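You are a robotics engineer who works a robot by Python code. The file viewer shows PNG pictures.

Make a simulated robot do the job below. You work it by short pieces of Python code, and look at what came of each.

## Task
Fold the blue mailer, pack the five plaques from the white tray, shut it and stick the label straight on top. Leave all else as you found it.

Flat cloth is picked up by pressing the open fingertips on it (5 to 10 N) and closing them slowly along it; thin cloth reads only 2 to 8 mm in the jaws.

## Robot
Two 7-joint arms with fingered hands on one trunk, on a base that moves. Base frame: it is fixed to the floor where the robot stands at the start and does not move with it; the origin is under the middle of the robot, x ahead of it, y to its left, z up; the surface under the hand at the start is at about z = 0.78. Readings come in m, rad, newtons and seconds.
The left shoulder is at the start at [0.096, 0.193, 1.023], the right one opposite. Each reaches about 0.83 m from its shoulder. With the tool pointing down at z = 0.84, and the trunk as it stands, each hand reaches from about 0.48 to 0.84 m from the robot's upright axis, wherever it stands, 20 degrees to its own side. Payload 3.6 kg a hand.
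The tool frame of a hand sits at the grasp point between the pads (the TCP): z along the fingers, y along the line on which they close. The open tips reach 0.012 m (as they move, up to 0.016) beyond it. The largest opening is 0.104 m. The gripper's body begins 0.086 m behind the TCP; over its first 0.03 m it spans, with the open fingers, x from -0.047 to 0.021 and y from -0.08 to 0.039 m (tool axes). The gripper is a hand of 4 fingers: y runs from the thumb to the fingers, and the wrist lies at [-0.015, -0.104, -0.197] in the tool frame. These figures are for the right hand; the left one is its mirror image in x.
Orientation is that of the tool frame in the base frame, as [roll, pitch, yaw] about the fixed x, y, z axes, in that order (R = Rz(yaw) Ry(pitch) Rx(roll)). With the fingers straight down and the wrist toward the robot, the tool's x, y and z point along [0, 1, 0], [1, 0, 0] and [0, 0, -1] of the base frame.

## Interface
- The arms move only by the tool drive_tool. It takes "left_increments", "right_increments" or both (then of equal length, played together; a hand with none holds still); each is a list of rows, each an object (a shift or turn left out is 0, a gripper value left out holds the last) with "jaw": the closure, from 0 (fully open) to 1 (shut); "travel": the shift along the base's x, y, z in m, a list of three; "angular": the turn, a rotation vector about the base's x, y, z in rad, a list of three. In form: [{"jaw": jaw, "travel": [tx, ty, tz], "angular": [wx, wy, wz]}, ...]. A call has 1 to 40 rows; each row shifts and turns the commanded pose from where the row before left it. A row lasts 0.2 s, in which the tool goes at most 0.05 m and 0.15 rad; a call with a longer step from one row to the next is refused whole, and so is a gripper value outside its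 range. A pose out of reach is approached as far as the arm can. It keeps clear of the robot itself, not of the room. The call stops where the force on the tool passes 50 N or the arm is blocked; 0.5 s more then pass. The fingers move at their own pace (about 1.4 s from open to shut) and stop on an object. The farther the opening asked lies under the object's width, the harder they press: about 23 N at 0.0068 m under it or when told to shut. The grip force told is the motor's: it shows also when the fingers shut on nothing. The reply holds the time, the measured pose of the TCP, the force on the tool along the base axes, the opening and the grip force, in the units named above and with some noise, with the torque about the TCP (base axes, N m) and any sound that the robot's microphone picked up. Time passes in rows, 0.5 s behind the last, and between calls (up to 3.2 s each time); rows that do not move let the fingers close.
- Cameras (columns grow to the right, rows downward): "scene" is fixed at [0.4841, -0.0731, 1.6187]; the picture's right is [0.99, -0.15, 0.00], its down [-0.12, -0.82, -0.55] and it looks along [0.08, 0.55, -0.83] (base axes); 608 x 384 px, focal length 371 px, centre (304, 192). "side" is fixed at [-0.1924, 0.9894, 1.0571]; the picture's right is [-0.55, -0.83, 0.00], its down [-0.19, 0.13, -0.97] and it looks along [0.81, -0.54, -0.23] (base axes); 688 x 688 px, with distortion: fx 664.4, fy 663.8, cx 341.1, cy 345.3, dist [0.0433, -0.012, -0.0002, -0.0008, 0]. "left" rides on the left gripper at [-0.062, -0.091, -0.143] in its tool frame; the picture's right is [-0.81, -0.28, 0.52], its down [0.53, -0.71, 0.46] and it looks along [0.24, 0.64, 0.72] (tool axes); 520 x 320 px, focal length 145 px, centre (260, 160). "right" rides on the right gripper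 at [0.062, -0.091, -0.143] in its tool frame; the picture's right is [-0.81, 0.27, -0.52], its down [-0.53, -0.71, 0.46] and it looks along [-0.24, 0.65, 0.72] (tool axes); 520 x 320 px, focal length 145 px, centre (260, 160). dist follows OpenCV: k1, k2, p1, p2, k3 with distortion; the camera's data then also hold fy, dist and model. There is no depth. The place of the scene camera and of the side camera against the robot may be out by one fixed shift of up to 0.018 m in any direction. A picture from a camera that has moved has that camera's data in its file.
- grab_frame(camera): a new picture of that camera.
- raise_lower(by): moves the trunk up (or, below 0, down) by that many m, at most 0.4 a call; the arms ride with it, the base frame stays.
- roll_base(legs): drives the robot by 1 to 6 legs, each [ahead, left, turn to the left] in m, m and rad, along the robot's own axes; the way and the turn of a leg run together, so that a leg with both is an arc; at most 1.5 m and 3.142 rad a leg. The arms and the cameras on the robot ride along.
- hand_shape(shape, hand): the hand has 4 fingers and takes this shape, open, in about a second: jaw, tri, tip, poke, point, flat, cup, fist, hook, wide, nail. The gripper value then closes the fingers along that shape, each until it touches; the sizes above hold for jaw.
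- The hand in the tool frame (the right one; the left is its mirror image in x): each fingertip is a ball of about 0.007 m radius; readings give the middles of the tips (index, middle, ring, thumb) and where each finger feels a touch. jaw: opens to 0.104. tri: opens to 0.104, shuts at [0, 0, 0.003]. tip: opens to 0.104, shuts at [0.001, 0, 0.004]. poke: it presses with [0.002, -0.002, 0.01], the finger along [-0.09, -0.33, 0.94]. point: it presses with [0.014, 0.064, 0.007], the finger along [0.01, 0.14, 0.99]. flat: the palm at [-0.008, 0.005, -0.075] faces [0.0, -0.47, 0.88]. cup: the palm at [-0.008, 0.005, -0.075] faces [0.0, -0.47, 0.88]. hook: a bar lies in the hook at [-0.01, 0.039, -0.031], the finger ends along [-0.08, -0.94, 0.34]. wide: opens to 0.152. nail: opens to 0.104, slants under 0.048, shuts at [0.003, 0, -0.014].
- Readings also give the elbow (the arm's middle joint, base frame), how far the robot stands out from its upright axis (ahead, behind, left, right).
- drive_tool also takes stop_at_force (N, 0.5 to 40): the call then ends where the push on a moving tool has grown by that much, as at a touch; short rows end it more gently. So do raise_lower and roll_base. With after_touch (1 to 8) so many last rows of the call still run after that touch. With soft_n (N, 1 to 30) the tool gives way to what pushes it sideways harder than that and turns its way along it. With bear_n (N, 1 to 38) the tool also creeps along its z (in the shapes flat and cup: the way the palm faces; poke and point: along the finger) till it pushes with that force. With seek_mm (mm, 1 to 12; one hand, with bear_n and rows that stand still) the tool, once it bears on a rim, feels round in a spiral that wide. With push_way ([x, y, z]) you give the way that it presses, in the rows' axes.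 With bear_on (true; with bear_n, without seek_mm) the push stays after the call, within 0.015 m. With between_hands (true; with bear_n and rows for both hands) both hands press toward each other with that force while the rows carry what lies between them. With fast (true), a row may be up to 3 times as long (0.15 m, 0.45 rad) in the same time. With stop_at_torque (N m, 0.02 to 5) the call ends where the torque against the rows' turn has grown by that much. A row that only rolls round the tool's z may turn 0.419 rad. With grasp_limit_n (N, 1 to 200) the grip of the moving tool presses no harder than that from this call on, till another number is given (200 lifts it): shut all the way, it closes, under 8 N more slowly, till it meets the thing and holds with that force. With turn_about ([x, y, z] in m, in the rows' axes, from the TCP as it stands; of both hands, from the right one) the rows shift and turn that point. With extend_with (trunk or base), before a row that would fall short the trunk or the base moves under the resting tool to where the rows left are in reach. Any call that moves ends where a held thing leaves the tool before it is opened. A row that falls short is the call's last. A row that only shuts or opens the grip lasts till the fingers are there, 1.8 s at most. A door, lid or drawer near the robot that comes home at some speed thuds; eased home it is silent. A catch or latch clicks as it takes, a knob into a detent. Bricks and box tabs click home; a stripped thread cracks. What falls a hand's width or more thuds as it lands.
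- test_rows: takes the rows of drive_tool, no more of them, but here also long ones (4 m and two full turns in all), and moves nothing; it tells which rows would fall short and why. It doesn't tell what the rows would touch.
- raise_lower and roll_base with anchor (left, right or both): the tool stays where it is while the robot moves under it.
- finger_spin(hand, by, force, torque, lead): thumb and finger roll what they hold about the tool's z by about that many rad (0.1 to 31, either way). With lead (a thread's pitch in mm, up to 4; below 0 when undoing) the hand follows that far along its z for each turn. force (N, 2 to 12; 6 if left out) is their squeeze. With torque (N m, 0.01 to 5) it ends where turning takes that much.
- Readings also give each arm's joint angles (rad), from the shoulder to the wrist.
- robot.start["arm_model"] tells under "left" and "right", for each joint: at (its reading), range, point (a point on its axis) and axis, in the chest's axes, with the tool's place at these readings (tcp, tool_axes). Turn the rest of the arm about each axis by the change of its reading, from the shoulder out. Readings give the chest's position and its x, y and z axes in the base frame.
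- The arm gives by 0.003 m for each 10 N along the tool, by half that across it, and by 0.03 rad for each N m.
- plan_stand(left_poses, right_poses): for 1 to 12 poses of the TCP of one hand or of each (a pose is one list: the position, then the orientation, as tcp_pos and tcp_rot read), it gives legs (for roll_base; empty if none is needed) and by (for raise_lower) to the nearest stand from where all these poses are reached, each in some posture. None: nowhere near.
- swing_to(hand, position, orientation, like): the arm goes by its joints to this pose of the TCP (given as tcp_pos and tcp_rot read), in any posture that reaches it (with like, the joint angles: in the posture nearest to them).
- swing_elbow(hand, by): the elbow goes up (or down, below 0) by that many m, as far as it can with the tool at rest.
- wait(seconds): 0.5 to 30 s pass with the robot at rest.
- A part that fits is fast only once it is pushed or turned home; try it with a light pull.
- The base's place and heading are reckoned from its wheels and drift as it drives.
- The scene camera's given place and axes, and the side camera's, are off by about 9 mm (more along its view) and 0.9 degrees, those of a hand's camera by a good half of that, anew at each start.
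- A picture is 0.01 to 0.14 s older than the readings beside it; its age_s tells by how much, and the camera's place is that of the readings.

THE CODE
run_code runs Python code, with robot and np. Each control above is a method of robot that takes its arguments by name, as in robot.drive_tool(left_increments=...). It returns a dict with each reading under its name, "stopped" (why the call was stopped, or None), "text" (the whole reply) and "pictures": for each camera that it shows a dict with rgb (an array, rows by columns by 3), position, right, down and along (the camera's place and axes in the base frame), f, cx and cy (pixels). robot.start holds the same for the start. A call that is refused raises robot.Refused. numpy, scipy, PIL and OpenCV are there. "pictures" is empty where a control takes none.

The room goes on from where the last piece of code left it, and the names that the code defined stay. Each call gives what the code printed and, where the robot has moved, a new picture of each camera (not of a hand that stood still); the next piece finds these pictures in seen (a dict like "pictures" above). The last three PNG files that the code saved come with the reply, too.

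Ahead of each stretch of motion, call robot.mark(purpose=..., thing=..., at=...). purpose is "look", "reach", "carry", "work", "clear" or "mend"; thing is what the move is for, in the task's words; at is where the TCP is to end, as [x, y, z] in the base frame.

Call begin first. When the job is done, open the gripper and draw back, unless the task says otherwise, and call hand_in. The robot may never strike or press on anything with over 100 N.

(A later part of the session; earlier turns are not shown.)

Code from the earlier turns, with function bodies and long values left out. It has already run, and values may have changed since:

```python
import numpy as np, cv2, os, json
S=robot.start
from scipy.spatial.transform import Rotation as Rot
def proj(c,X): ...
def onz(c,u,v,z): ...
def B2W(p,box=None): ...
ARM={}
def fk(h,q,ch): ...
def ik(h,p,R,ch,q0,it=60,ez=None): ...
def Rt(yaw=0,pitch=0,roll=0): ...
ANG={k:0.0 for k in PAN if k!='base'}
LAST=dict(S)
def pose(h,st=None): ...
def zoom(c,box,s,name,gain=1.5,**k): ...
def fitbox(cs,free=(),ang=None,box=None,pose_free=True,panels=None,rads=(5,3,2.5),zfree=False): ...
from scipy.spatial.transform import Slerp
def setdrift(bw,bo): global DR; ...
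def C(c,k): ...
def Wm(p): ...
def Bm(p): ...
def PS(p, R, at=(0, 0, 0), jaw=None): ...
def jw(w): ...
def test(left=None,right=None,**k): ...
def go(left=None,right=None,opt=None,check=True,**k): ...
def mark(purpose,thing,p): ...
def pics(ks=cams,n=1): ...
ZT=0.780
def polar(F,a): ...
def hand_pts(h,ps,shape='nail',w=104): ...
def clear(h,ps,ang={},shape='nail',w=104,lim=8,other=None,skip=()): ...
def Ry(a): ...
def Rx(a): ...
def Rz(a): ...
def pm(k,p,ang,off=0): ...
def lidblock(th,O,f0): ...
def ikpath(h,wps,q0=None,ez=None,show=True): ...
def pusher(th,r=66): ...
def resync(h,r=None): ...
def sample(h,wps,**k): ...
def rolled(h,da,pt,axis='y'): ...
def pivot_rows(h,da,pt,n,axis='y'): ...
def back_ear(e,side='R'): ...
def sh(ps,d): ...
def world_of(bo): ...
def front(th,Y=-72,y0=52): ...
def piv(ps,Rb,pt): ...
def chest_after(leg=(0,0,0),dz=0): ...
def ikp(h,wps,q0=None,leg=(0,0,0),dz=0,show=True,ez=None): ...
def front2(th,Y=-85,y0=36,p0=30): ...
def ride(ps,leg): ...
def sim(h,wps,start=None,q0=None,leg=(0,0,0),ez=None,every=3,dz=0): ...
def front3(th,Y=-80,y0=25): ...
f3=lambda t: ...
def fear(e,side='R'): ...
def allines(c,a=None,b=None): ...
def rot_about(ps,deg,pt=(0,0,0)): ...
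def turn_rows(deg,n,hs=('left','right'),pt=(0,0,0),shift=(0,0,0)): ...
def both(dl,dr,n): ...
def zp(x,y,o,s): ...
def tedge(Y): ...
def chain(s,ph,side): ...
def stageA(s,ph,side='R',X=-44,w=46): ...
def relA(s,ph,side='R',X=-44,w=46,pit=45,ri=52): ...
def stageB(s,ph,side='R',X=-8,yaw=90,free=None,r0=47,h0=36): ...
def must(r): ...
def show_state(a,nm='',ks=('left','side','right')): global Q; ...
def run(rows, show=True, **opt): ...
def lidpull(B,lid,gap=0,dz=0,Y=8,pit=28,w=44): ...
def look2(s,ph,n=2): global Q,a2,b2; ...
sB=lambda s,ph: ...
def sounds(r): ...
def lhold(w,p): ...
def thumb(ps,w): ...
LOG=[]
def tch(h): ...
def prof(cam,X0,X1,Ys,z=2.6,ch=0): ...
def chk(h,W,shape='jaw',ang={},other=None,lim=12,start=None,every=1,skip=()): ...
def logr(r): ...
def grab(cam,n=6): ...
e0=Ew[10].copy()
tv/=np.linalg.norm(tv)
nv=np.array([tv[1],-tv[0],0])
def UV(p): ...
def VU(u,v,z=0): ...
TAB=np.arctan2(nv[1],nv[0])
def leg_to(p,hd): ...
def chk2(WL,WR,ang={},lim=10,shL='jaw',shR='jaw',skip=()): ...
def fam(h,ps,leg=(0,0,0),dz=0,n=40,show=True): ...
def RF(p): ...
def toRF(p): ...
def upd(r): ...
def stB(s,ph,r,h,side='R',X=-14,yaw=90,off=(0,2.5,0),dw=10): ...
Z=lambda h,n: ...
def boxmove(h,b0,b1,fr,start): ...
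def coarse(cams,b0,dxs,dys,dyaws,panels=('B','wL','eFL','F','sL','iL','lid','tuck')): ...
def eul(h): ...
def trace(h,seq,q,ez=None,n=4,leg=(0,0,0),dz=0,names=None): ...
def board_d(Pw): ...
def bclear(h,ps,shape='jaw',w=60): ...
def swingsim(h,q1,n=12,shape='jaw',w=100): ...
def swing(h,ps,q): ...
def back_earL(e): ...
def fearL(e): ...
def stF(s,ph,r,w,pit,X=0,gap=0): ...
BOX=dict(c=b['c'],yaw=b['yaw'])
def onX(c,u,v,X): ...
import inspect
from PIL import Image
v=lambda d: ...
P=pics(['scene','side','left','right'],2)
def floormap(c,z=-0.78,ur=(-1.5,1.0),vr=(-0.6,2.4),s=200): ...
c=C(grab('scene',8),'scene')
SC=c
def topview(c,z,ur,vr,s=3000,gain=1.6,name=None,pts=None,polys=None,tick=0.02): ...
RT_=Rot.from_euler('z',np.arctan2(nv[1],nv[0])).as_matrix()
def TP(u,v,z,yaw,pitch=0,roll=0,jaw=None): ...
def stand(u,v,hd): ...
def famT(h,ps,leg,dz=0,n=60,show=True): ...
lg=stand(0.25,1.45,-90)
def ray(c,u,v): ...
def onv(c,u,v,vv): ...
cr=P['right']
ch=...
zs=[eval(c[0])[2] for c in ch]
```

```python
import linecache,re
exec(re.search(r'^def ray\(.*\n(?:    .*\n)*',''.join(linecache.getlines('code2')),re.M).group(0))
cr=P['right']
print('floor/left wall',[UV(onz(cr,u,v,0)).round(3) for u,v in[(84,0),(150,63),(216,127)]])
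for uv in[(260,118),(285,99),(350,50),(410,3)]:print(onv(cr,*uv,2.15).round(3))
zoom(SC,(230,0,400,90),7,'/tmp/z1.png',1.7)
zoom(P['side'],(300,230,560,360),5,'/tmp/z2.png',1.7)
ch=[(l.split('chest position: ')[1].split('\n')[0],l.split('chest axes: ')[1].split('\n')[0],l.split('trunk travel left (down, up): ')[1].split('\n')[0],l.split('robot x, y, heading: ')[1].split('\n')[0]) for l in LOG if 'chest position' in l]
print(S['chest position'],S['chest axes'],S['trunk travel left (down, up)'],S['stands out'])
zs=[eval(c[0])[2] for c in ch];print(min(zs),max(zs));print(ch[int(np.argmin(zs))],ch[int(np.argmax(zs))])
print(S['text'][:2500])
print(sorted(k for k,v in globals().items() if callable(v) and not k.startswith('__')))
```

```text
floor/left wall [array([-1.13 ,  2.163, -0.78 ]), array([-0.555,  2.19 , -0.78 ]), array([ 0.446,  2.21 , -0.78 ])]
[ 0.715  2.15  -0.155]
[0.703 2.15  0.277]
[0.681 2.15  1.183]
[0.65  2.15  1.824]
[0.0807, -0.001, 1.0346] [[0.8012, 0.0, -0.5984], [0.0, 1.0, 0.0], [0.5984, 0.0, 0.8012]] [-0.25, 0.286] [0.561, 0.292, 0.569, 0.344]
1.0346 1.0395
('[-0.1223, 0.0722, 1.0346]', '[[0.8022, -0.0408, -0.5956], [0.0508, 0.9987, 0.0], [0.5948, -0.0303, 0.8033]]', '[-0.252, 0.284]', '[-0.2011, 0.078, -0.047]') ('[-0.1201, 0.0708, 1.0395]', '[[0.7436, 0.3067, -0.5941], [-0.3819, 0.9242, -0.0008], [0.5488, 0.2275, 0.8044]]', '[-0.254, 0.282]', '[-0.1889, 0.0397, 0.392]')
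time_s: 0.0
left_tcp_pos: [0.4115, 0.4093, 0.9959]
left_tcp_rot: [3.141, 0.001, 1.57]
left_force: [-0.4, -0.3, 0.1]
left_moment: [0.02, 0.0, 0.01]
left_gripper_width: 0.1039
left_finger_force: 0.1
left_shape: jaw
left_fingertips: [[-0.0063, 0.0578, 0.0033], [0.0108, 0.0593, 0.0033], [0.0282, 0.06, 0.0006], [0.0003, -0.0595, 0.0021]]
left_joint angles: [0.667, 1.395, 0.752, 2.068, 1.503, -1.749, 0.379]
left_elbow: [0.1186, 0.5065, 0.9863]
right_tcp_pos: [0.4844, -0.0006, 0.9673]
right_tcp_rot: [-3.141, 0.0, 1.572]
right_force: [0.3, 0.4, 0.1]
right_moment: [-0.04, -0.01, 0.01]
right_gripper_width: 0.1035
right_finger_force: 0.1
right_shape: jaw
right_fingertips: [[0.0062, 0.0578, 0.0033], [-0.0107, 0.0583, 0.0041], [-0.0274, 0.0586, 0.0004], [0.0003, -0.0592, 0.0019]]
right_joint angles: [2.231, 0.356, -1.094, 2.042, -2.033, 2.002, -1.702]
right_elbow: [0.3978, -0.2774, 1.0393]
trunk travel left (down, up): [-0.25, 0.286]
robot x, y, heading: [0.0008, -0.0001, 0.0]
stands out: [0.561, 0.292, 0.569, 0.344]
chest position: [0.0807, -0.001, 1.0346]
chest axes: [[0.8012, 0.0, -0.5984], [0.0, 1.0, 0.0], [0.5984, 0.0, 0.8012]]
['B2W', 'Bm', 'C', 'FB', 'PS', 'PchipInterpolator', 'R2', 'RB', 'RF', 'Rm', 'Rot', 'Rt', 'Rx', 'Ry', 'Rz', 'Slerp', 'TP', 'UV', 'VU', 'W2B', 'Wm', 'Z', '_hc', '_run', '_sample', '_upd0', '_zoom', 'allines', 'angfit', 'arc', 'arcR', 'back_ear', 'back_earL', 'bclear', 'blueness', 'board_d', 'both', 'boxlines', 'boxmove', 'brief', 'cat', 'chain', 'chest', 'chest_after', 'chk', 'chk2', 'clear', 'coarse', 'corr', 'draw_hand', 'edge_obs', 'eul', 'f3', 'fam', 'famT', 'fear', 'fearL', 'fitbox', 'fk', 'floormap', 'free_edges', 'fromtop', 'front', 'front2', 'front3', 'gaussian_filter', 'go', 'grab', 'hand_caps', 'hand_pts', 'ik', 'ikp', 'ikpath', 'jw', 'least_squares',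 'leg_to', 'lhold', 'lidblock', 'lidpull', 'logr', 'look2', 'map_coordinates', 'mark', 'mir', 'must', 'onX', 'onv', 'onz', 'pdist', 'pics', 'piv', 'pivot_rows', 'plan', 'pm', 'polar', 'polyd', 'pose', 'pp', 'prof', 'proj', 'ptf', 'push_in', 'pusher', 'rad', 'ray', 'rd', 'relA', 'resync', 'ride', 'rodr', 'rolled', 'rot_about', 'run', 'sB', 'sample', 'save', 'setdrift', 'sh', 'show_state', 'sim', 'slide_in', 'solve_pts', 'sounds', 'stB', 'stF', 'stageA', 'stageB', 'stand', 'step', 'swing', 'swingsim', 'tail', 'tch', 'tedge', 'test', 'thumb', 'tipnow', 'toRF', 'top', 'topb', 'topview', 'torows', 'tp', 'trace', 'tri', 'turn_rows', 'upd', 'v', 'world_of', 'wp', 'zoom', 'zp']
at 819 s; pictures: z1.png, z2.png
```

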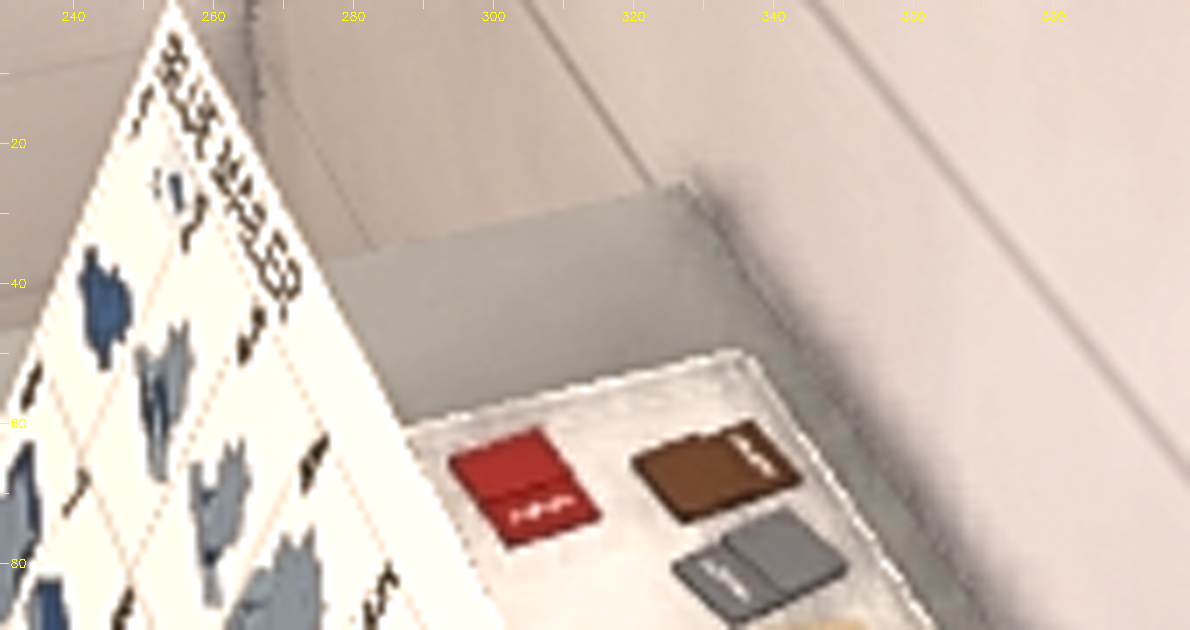

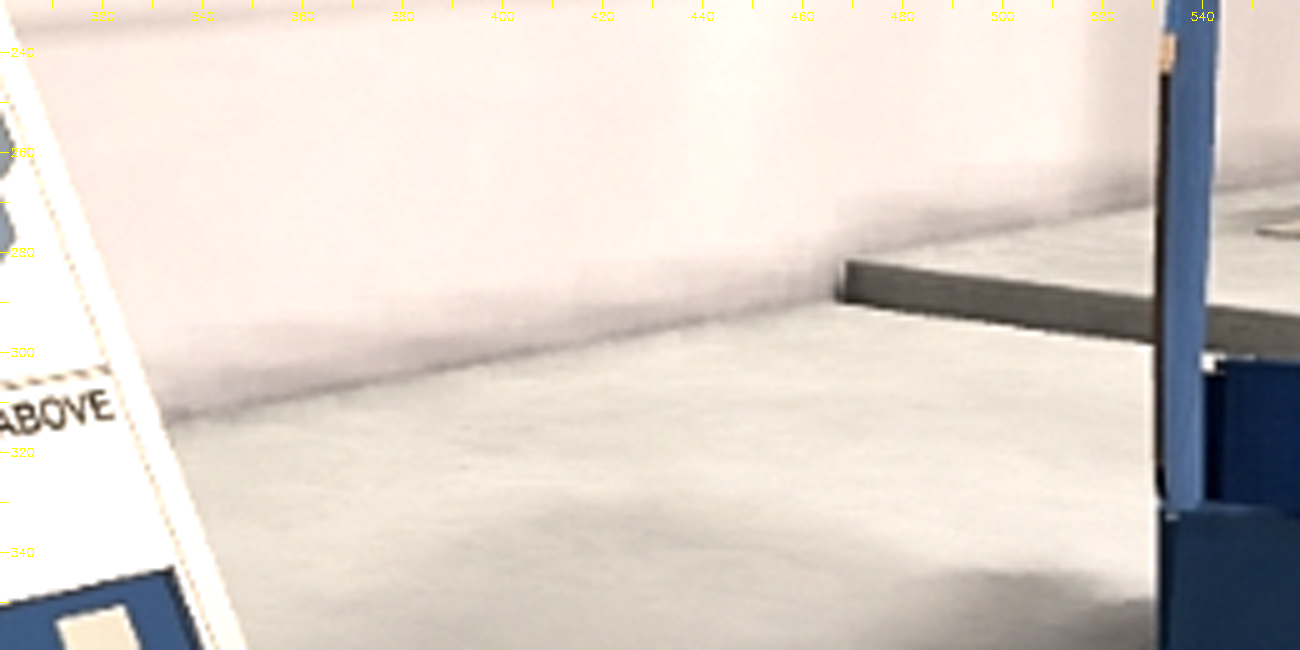

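```python
print([UV(onz(SC,u,v,ZT)).round(3) for u,v in[(327.5,26),(276,37),(150,65),(360,66)]])
P=pics(['scene','side','left','right'],3)
ims=[zoom(P['scene'],(160,190,360,384),4,None,1.7,lines=allines(P['scene'])),zoom(P['side'],(488,220,688,414),4,None,1.7,lines=allines(P['side']))]
Image.fromarray(np.hstack(ims)).save('/tmp/z1.png')
```

```text
[array([ 0.68 ,  1.135, -0.   ]), array([ 0.471,  1.135, -0.   ]), array([ 0.002,  1.13 , -0.   ]), array([ 0.698,  0.87 , -0.   ])]
at 819 s; pictures: z1.png
```

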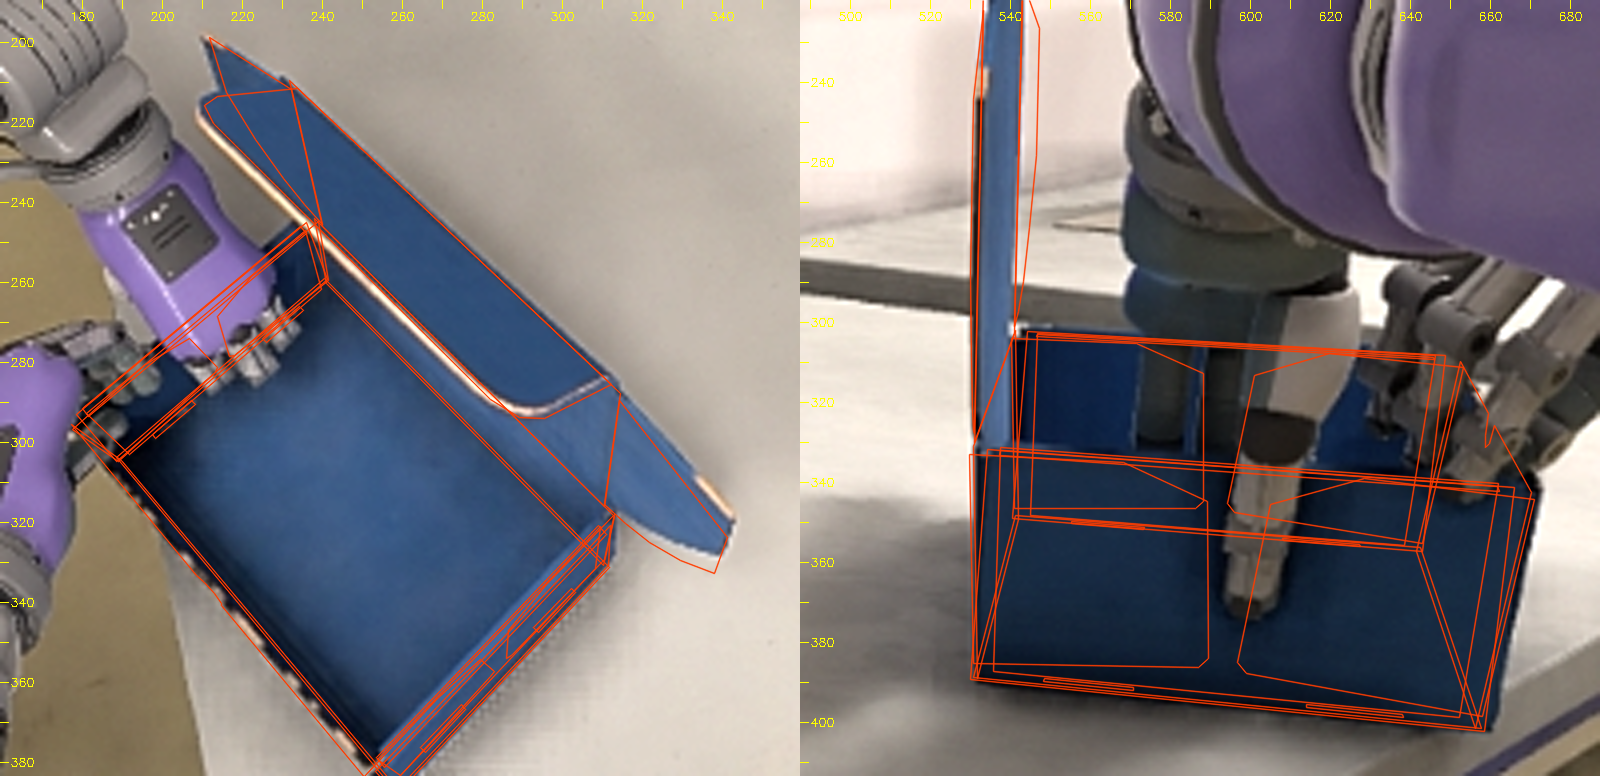

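```python
a,b=fitbox([P['scene'],P['side'],P['right'],P['left']],free=('F','B','lid','tuck','wL','wR','sL','sR'),ang=dict(F=88,wR=-8))
ims=[zoom(P['scene'],(160,190,360,384),4,None,1.7,lines=allines(P['scene'],a,b)),zoom(P['side'],(488,220,688,414),4,None,1.7,lines=allines(P['side'],a,b))]
Image.fromarray(np.hstack(ims)).save('/tmp/z1.png')
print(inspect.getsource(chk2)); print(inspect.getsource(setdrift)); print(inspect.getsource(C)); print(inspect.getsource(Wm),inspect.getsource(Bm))
```

```text
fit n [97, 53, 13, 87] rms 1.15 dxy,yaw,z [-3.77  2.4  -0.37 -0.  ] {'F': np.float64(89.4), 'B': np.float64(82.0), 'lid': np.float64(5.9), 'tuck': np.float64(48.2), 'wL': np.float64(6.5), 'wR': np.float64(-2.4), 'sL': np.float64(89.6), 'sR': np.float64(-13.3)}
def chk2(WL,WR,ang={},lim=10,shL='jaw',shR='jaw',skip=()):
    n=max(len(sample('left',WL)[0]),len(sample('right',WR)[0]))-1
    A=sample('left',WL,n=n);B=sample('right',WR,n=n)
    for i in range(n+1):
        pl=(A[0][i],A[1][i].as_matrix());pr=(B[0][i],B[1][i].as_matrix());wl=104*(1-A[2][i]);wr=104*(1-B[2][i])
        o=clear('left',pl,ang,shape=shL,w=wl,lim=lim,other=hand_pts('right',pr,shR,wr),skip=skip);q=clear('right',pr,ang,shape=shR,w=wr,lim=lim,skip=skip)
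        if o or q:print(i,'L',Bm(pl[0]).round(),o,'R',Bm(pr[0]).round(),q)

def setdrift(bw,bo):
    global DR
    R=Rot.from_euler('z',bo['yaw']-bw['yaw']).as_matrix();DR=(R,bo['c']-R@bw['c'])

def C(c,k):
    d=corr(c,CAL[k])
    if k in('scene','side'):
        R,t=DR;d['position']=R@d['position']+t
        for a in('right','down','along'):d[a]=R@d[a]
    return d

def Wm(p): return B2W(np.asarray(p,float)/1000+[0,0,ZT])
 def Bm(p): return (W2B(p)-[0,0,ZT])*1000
at 819 s; pictures: z1.png
```

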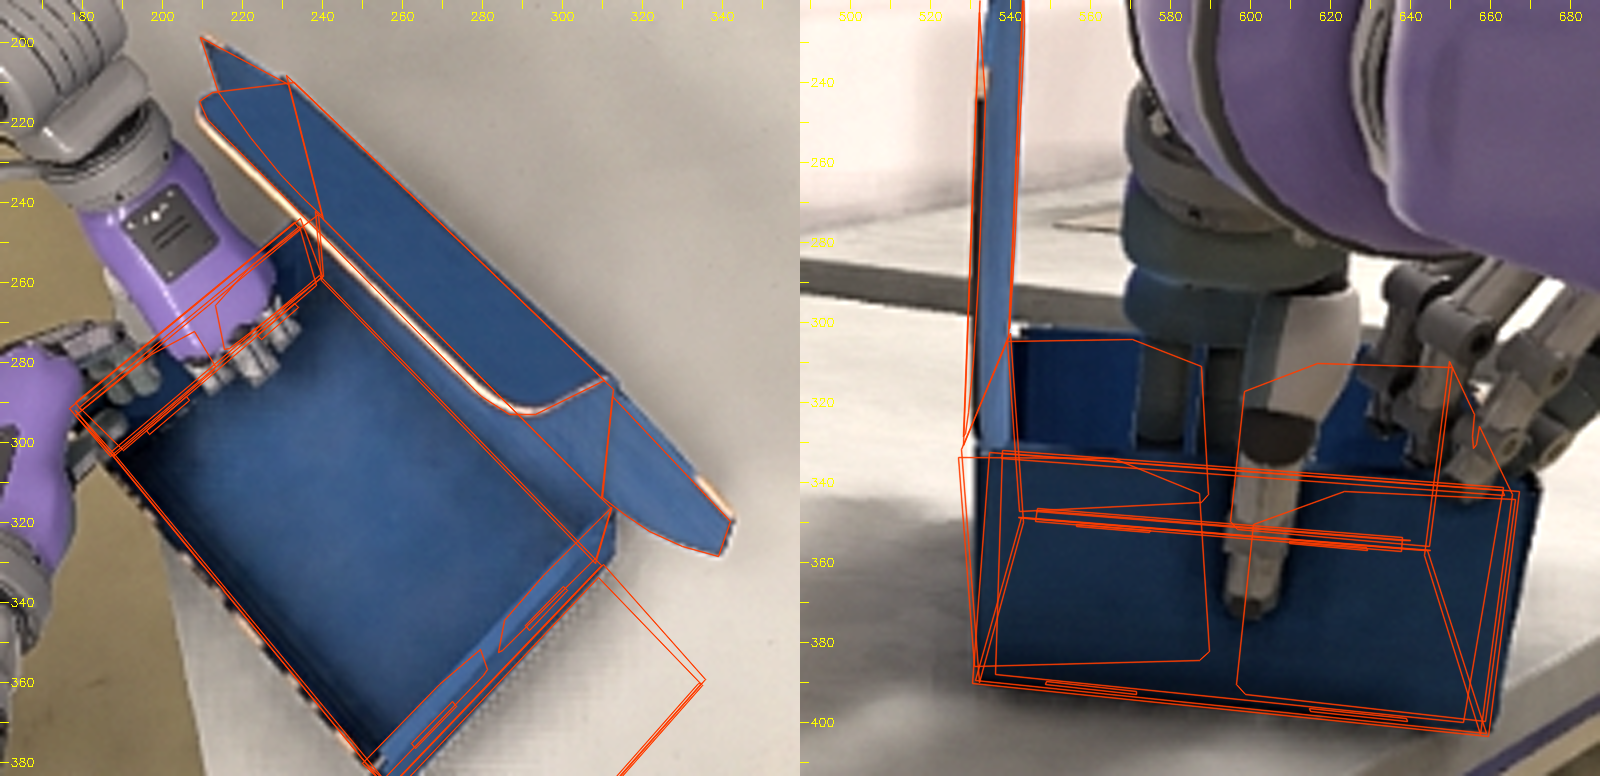

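```python
ANG.update(F=86,wR=-5,wL=4,lid=3)
resync('right');p0=pose('right')
gR=PS([-3,-117,43],Rt(90,0),jaw=jw(34))
WR=[sh(p0,[-2,-2,14]),PS([-70,66,114],Rt(65,18,-16),jaw=jw(6)),PS([-52,0,110],Rt(80,8,-6),jaw=jw(18)),PS([-26,-96,108],Rt(88,2),jaw=jw(32)),PS([-8,-116,92],Rt(90,0),jaw=jw(34)),sh(gR,[0,0,20]),gR]
chk('right',WR,other=hand_pts('left',pose('left'),'jaw',10),lim=9)
print(test(right=WR))
qR=sim('right',WR,every=5)
# carry pose
x,y,hd=LAST['robot x, y, heading']
b1=dict(c=RF([0.47,0.033,0]),yaw=hd+np.radians(10))
fr=[(0.15,0.1),(0.5,0.5),(1,1)]
up=lambda L,zs:[(p+[0,0,z],R,None) for (p,R,_),z in zip(L,zs)]
CL=up(boxmove('left',BOX,b1,fr,pose('left')),[0.03,0.045,0.05]);CR=up(boxmove('right',BOX,b1,fr,gR),[0.03,0.045,0.05])
print('left');sim('left',CL,every=4);print('right');sim('right',CR,start=gR[:2],q0=qR,every=4)
print(test(left=CL,right=WR+CR))
```

```text
0 [-63. 108.  78.] ['th-F 0', 'th-eFL 6', 'f-eFL -6', 'f-sL -7', 'th-tL 5', 'f-tL -5', 'th-iL 3', 'f-iL -3', 'f-other f 17']
   1 [-67. 106.  96.] ['th-F 9', 'f-sL 7', 'f-tL 7', 'f-iL 7', 'f-other palm 15']
   2 [-69.  93. 107.] ['f-other palm 10']
   3 [-70.  71. 114.] ['f-other palm 11']
   4 [-68.  54. 114.] ['f-other palm 16']
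   5 [-65.  40. 113.] ['f-other palm 21']
   6 [-60.  24. 111.] ['f-other palm 28']
   7 [-54.   6. 110.] ['f-other palm 38']
14 rows: ['every row is in reach']
True
   0 [-63. 108.  78.] q [ 1.07  0.28 -0.27  2.3  -2.25  1.47  2.66] err 0.0 dq 0.02 elb [-364.  -77.  -16.] d 0.298
   5 [-65.  40. 113.] q [ 1.37  0.39 -0.17  1.98 -1.8   1.76  2.51] err 0.0 dq 0.11 elb [-311. -127.   50.] d 0.378
  10 [-33. -83. 109.] q [ 1.78  0.55 -0.48  1.24 -1.55  1.97  1.99] err 0.0 dq 0.19 elb [-279. -174.  157.] d 0.523
  14 [  -3. -117.   43.] q [ 1.85  0.51 -0.66  0.89 -1.62  1.9   1.66] err 0.0 dq 0.03 elb [-263. -162.  170.] d 0.566
left
   0 [  0. 118.  45.] q [ 2.09  0.53 -1.38  1.6  -1.52  1.18  2.85] err 0.0 dq 0.01 elb [-89. 469. 217.] d 0.461
   4 [-35. 204.  89.] q [ 2.12  0.8  -1.3   1.87 -1.4   1.27  2.83] err 0.0 dq 0.10 elb [-115.  551.  234.] d 0.403
   7 [-62. 277.  94.] q [ 2.1   1.05 -1.25  2.04 -1.3   1.3   2.73] err 0.0 dq 0.07 elb [-158.  615.  235.] d 0.364
right
   0 [  -3. -117.   43.] q [ 1.85  0.51 -0.66  0.89 -1.62  1.9   1.66] err 0.0 dq 0.00 elb [-263. -162.  170.] d 0.566
   4 [-45. -30.  89.] q [ 1.73  0.55 -0.58  1.44 -1.52  1.88  2.14] err 0.0 dq 0.16 elb [-282. -171.  141.] d 0.491
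   7 [-80.  44.  93.] q [ 1.65  0.52 -0.59  1.74 -1.52  1.8   2.44] err 0.0 dq 0.08 elb [-285. -161.  120.] d 0.432
20 rows: ['every row is in reach']
True
at 819 s; pictures: scene, side
```

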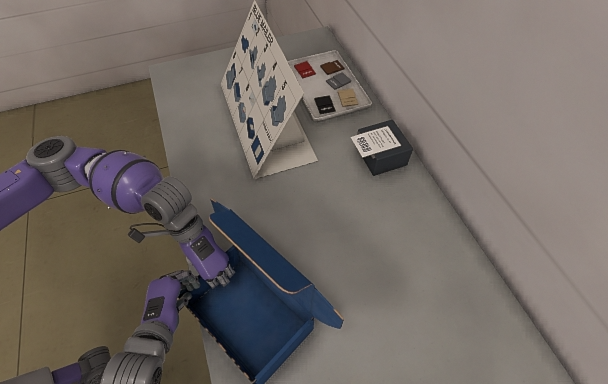

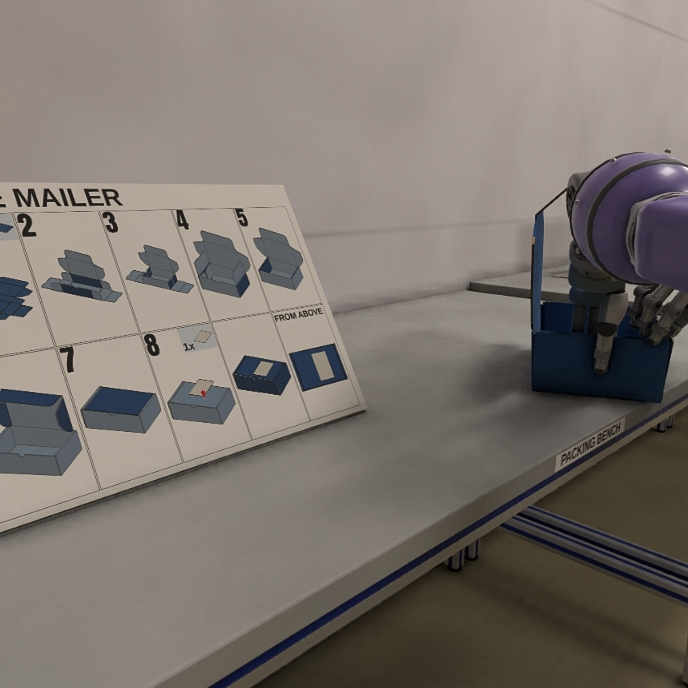

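```python
def traceT(h,seq,q,leg=(0,0,0),ez=None,n=6,names=None,dz=0):
    ch=chest_after(leg,dz);q=np.array(q,float);rg=ARM[h]['rng']
    for i,(a,b) in enumerate(zip([seq[0]]+seq[:-1],seq)):
        sl=Slerp([0,1],Rot.from_matrix([a[1],b[1]]));emax=0;um=-9;dm=9;bd=999
        for t in np.linspace(0,1,n+1)[1:]:
            z=fk(h,q,ch)[2][3][2];zt=None if ez is None else z+np.clip(ez+ZT-z,-0.02,0.02)
            p=a[0]+(b[0]-a[0])*t;R=sl(t).as_matrix()
            q,e,pts=ik(h,p,R,ch,q,ez=zt);emax=max(emax,e);um=max(um,UV(pts[3])[0],UV(pts[5])[0]);dm=min(dm,np.linalg.norm(pts[5]-pts[1]))
            Pn,Rr,N=hand_pts(h,(p,R),'jaw',70);W=B2W(Pn/1000+[0,0,ZT]);fa=np.array([pts[3]+(pts[5]-pts[3])*s for s in np.linspace(0,0.8,9)])
            bd=min(bd,(board_d(W)-Rr).min(),board_d(fa).min()-60)
        print('%-8s'%(names[i] if names else i),UV(b[0]).round(2),q.round(2),'err %.0f'%(emax*1000),'elb',UV(pts[3]).round(2),'umax %.2f d %.3f dmin %.3f board %.0f'%(um,np.linalg.norm(pts[5]-pts[1]),dm,bd))
    return q
lgA=stand(0.137,1.438,-100);lgB=stand(0.16,1.365,-100)
bx=TP(0.10,1.04,0.015,-180);bxu=TP(0.10,1.05,0.11,-180);mid=TP(0.33,1.05,0.11,-170)
seq=dict(bx=bx,bxu=bxu,mid=mid,redu=TP(0.50,0.92,0.07,-175),red=TP(0.502,0.916,0.012,-175),m2=TP(0.5,1.0,0.10,-130),brown=TP(0.587,0.884,0.012,-85),grey=TP(0.60,0.815,0.012,-75),tan=TP(0.587,0.738,0.012,-12),tanu=TP(0.57,0.76,0.08,-40),m3=TP(0.52,0.96,0.10,-130),mid2=mid,bxu2=bxu,bx2=bx)
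for ez in(None,0.30):
    q=traceT('left',list(seq.values()),[1.91,0.56,-1.35,2.08,1.43,-1.1,-0.1],lgA,ez=ez,names=list(seq))
    print()
q=traceT('left',[TP(0.50,0.85,0.07,-180),TP(0.506,0.732,0.012,-184)],[2.1,0.7,-1.5,1.2,1.6,-1.1,-1.0],lgB)
```

```text
bx       [0.1  1.04 0.02] [ 1.87  0.86 -1.31  2.25  1.42 -1.06 -0.04] err 0 elb [0.49 1.06 0.18] umax 0.49 d 0.311 dmin 0.311 board 36
bxu      [0.1  1.05 0.11] [ 2.07  0.83 -1.18  2.27  1.65 -1.21  0.05] err 0 elb [0.48 1.05 0.22] umax 0.49 d 0.306 dmin 0.304 board 37
mid      [0.33 1.05 0.11] [ 1.91  1.7  -1.06  2.32  2.12 -1.17 -0.63] err 0 elb [0.62 1.27 0.26] umax 0.62 d 0.294 dmin 0.277 board 50
redu     [0.5  0.92 0.07] [ 1.87  1.47 -1.12  1.41  2.15 -1.54 -1.36] err 0 elb [0.61 1.2  0.24] umax 0.62 d 0.496 dmin 0.326 board -6
red      [0.5  0.92 0.01] [ 1.77  1.45 -1.19  1.37  2.18 -1.41 -1.47] err 0 elb [0.6  1.2  0.23] umax 0.61 d 0.501 dmin 0.496 board 39
m2       [0.5 1.  0.1] [ 1.76  2.02 -1.12  2.04  2.09 -0.96 -0.58] err 0 elb [0.62 1.36 0.31] umax 0.62 d 0.364 dmin 0.364 board 41
brown    [0.59 0.88 0.01] [ 1.47  1.74 -1.06  1.75  1.38 -0.73  0.44] err 0 elb [0.62 1.27 0.27] umax 0.62 d 0.430 dmin 0.372 board 79
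grey     [0.6  0.82 0.01] [ 1.54  1.47 -0.95  1.48  1.2  -0.94  0.54] err 0 elb [0.61 1.21 0.23] umax 0.62 d 0.482 dmin 0.438 board 107
tan      [0.59 0.74 0.01] [ 1.87  0.86 -0.98  0.87  0.54 -1.6   1.42] err 0 elb [0.49 1.06 0.19] umax 0.60 d 0.568 dmin 0.484 board 50
tanu     [0.57 0.76 0.08] [ 1.85  1.11 -0.91  1.31  0.74 -1.55  1.08] err 0 elb [0.55 1.11 0.21] umax 0.55 d 0.512 dmin 0.512 board 55
m3       [0.52 0.96 0.1 ] [ 1.68  1.9  -1.04  1.86  2.09 -1.   -0.62] err 0 elb [0.62 1.32 0.3 ] umax 0.62 d 0.406 dmin 0.406 board 60
mid2     [0.33 1.05 0.11] [ 1.74  1.72 -0.9   2.32  2.13 -1.14 -0.65] err 0 elb [0.62 1.27 0.27] umax 0.62 d 0.294 dmin 0.294 board 7
bxu2     [0.1  1.05 0.11] [ 1.91  0.77 -1.    2.27  1.6  -1.33  0.06] err 0 elb [0.47 1.05 0.19] umax 0.62 d 0.306 dmin 0.277 board 38
bx2      [0.1  1.04 0.02] [ 1.7   0.82 -1.12  2.25  1.38 -1.19 -0.06] err 0 elb [0.48 1.07 0.14] umax 0.48 d 0.311 dmin 0.304 board 38

bx       [0.1  1.04 0.02] [ 2.45  0.83 -1.97  2.25  1.56 -0.65  0.  ] err 0 elb [0.48 1.05 0.29] umax 0.49 d 0.311 dmin 0.311 board 34
bxu      [0.1  1.05 0.11] [ 2.46  0.87 -1.62  2.27  1.78 -0.93  0.  ] err 0 elb [0.49 1.06 0.3 ] umax 0.49 d 0.306 dmin 0.304 board 38
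mid      [0.33 1.05 0.11] [ 2.17  1.69 -1.3   2.32  2.09 -1.2  -0.61] err 0 elb [0.62 1.27 0.25] umax 0.62 d 0.294 dmin 0.277 board 54
redu     [0.5  0.92 0.07] [ 0.15  1.79  0.33  1.41  2.44 -1.36 -1.52] err 0 elb [0.6 1.2 0.3] umax 0.62 d 0.496 dmin 0.326 board -6
red      [0.5  0.92 0.01] [-0.03  1.84  0.27  1.37  2.57 -1.21 -1.68] err 0 elb [0.59 1.18 0.3 ] umax 0.61 d 0.501 dmin 0.496 board 39
m2       [0.5 1.  0.1] [ 1.8   2.01 -1.15  2.04  2.07 -0.98 -0.56] err 0 elb [0.62 1.36 0.3 ] umax 0.62 d 0.364 dmin 0.364 board 41
brown    [0.59 0.88 0.01] [ 1.09  1.8  -0.78  1.75  1.44 -0.63  0.46] err 0 elb [0.62 1.26 0.3 ] umax 0.62 d 0.430 dmin 0.372 board 79
grey     [0.6  0.82 0.01] [ 0.08  1.82  0.2   1.48  1.43 -0.66  0.65] err 0 elb [0.6  1.19 0.3 ] umax 0.62 d 0.482 dmin 0.438 board 107
tan      [0.59 0.74 0.01] [-0.6   2.39  0.55  0.87  1.6  -1.15  1.66] err 0 elb [0.47 1.05 0.3 ] umax 0.59 d 0.568 dmin 0.484 board 51
tanu     [0.57 0.76 0.08] [-0.48  2.01  1.    1.31  1.17 -1.25  1.3 ] err 0 elb [0.55 1.12 0.3 ] umax 0.55 d 0.512 dmin 0.512 board 57
m3       [0.52 0.96 0.1 ] [-1.12  1.29  1.87  1.86  1.98 -1.11 -0.56] err 0 elb [0.63 1.32 0.27] umax 0.63 d 0.406 dmin 0.406 board 60
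mid2     [0.33 1.05 0.11] [-1.12  1.45  1.98  2.32  2.11 -1.18 -0.62] err 0 elb [0.62 1.27 0.26] umax 0.63 d 0.294 dmin 0.294 board 7
bxu2     [0.1  1.05 0.11] [-0.68  2.27  1.52  2.27  1.78 -0.93  0.  ] err 0 elb [0.49 1.06 0.3 ] umax 0.62 d 0.306 dmin 0.277 board 54
bx2      [0.1  1.04 0.02] [-0.65  2.33  1.12  2.25  1.57 -0.62  0.  ] err 0 elb [0.48 1.05 0.3 ] umax 0.49 d 0.311 dmin 0.304 board 35

0        [0.5  0.85 0.07] [ 2.07  1.45 -1.34  1.45  2.18 -1.53 -1.38] err 0 elb [0.63 1.12 0.24] umax 0.63 d 0.487 dmin 0.487 board 48
1        [0.51 0.73 0.01] [ 2.08  0.86 -1.39  0.43  2.07 -1.73 -1.85] err 0 elb [0.51 0.98 0.22] umax 0.62 d 0.598 dmin 0.505 board 42
at 819 s; pictures: none, as the robot has not moved
```

```python
mark('reach','right wall of the blue mailer',gR)
r=must(go(right=WR[:5]))
resync('right');print(Bm(pose('right')[0]).round(1))
P=pics(['scene','right'],2)
tips=np.array([pose('right')[0]+pose('right')[1]@np.array(t) for t in LAST['right_fingertips']])
zoom(P['right'],(170,110,390,320),5,'/tmp/z1.png',2.2,lines=allines(P['right']),pts=proj(P['right'],tips))
tch('right')
```

```text
12 rows: ['every row is in reach']
  !! right off its command by [-0.7 -3.5 -5.2]
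t 822.2 stopped: None
   left [ -1.9 116.6  43.8] F [-0.2  1.3  0.4] w 0.0082 ff 12.3 touch [0, 1, 3] 
   right [  -8.7 -119.5   86.8] F [-0.5  0.2  0.8] w 0.0337 ff 0.1 touch [] 
[  -8.7 -119.5   86.8]
right tips [array([-14.3, -95.6,  81.9]), array([  2.1, -96.2,  82.1]), array([ 18.9, -95.5,  86.4]), array([  -8.9, -144.9,   84. ])] touch []
at 822 s; pictures: scene, right, side, z1.png
```

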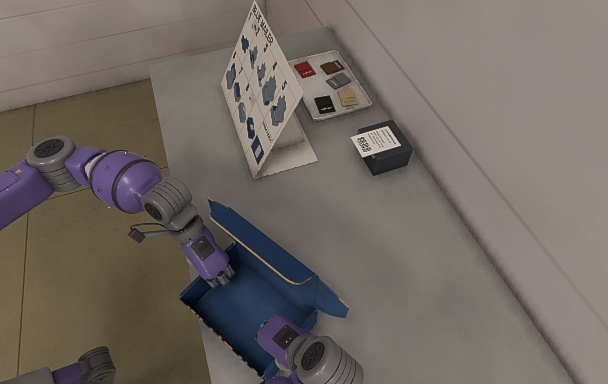

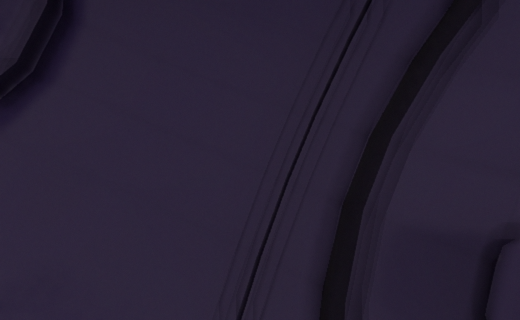

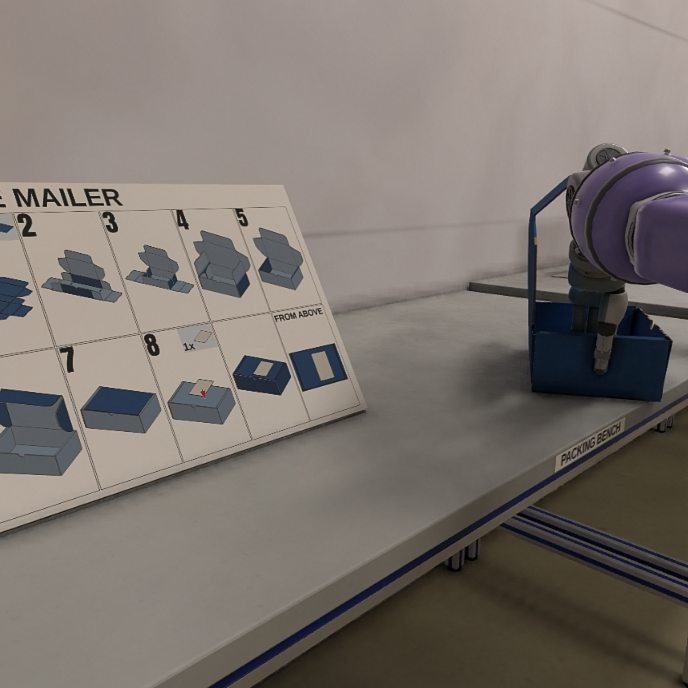

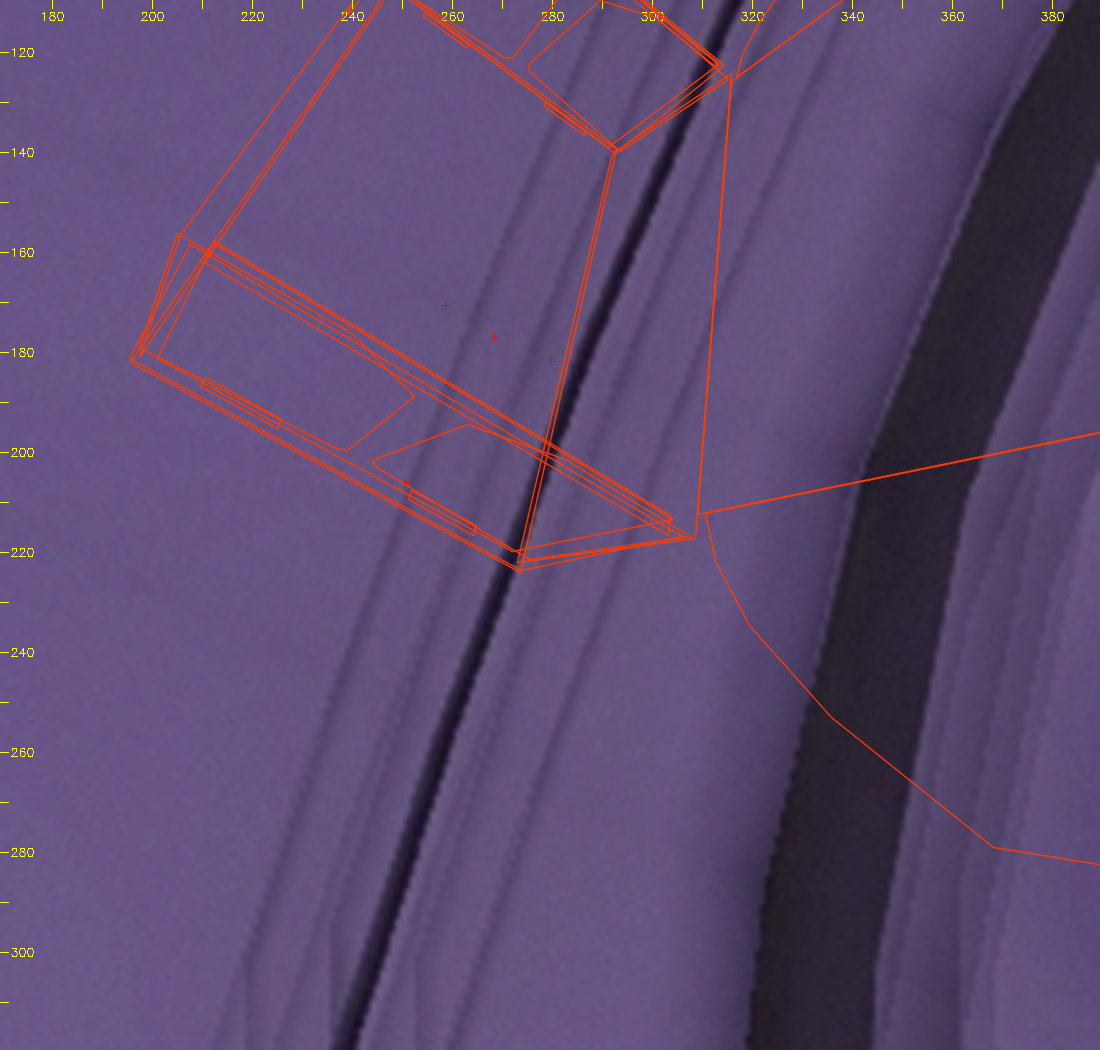

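```python
P=pics(['scene','side','left'],3)
ims=[zoom(P['scene'],(160,190,360,384),4,None,1.7,lines=allines(P['scene']),pts=proj(P['scene'],tips)),zoom(P['side'],(488,160,688,414),3.055,None,1.7,lines=allines(P['side']))]
print([i.shape for i in ims]);h=min(i.shape[0] for i in ims)
Image.fromarray(np.hstack([i[:h] for i in ims])).save('/tmp/z1.png')
zoom(P['left'],(100,0,380,240),4,'/tmp/z2.png',1.8,lines=allines(P['left']),pts=proj(P['left'],tips))
tch('left');print(LAST['right_joint angles'],Bm(LAST['right_elbow']))
```

```text
[(776, 800, 3), (776, 611, 3)]
left tips [array([ -8.6, 106.5,  39.7]), array([  8.8, 107.2,  40.9]), array([ 24.8, 108.3,  44.1]), array([ -2.6, 126.5,  42.1])] touch [array([ -8.1, 112. ,  39. ]), array([  7.5, 112.9,  40. ]), None, array([ -2. , 121.8,  42.7])]
[1.995, 0.588, -0.885, 0.942, -1.415, 1.871, 1.735] [-267.27971481 -179.29187066  206.87075092]
at 822 s; pictures: z1.png, z2.png
```

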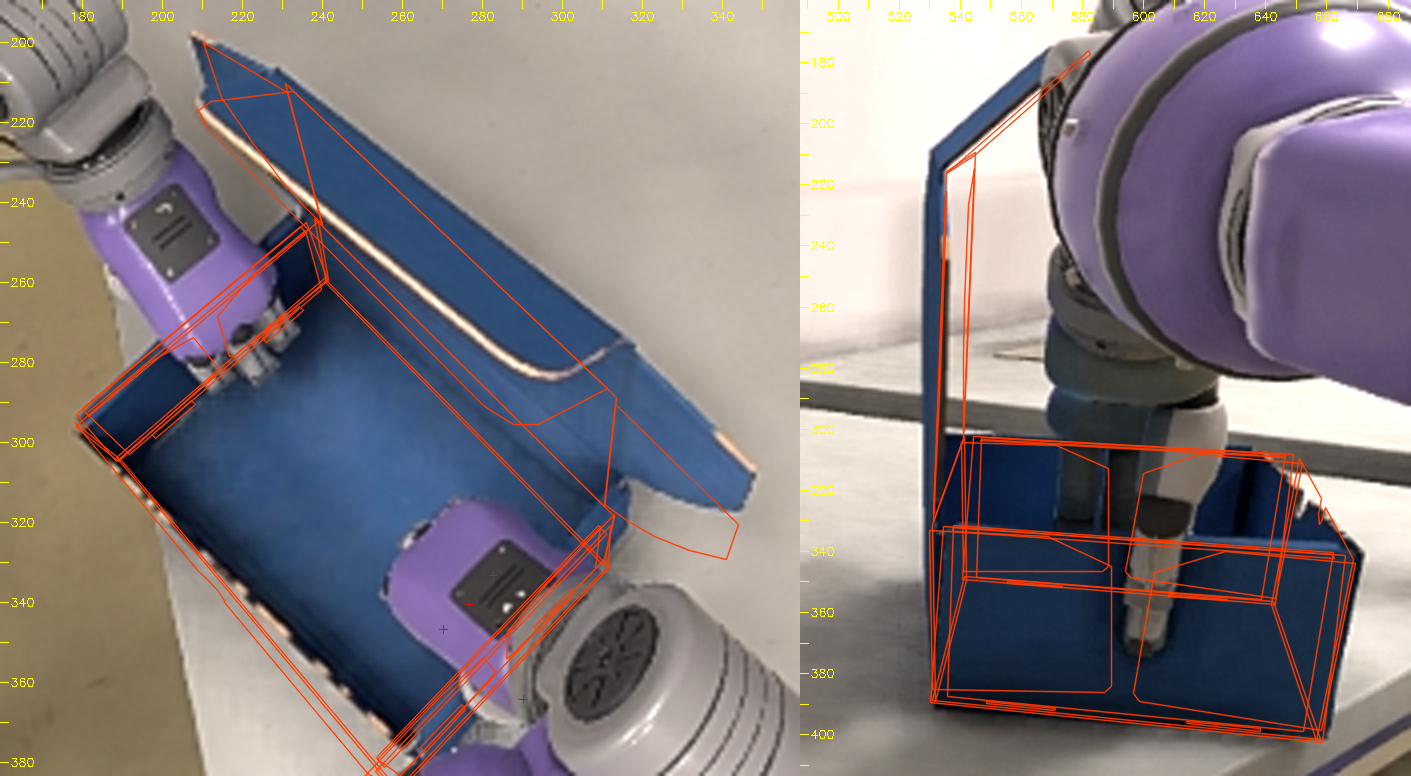

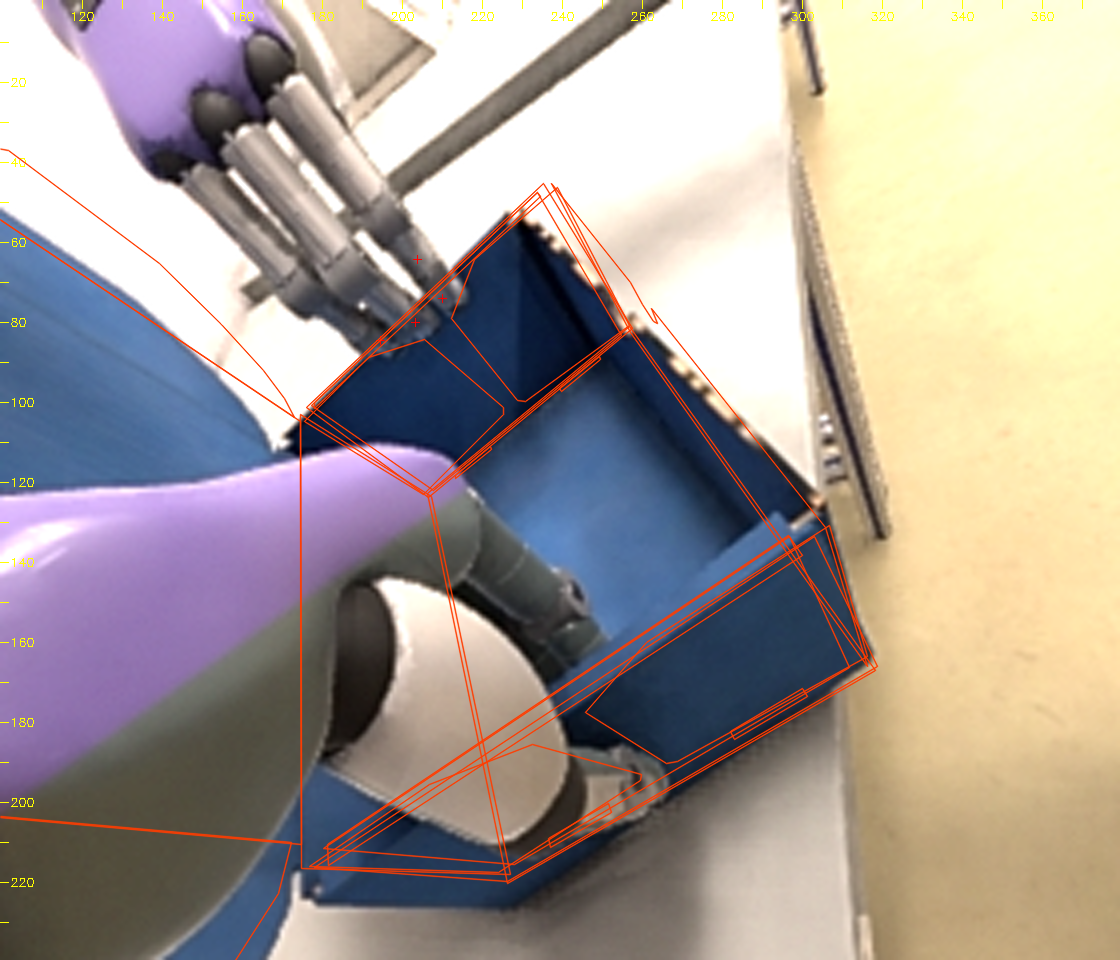

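```python
pv=Wm([-2,117,0])*[1,1,0];Q=Rot.from_euler('z',4,degrees=True).as_matrix()
b0=dict(c=pv+Q@(BOX['c']-pv),yaw=BOX['yaw']+np.radians(4))
a,b=fitbox([P['scene'],P['side'],P['left']],free=('F','lid','tuck','wL','wR'),box=b0,rads=(4,3,2))
print(np.degrees(b['yaw']-BOX['yaw']))
ims=[zoom(P['scene'],(160,190,360,384),4,None,1.7,lines=allines(P['scene'],a,b)),zoom(P['side'],(488,160,688,414),3.055,None,1.7,lines=allines(P['side'],a,b))]
Image.fromarray(np.hstack(ims)).save('/tmp/z1.png')
zoom(P['left'],(100,0,380,240),4,'/tmp/z2.png',1.8,lines=allines(P['left'],a,b))
```

```text
fit n [127, 75, 98] rms 1.11 dxy,yaw,z [-0.81  1.47  1.13  0.  ] {'F': np.float64(87.0), 'lid': np.float64(2.2), 'tuck': np.float64(46.0), 'wL': np.float64(-0.1), 'wR': np.float64(1.2)}
5.134087877333524
at 822 s; pictures: z1.png, z2.png
```

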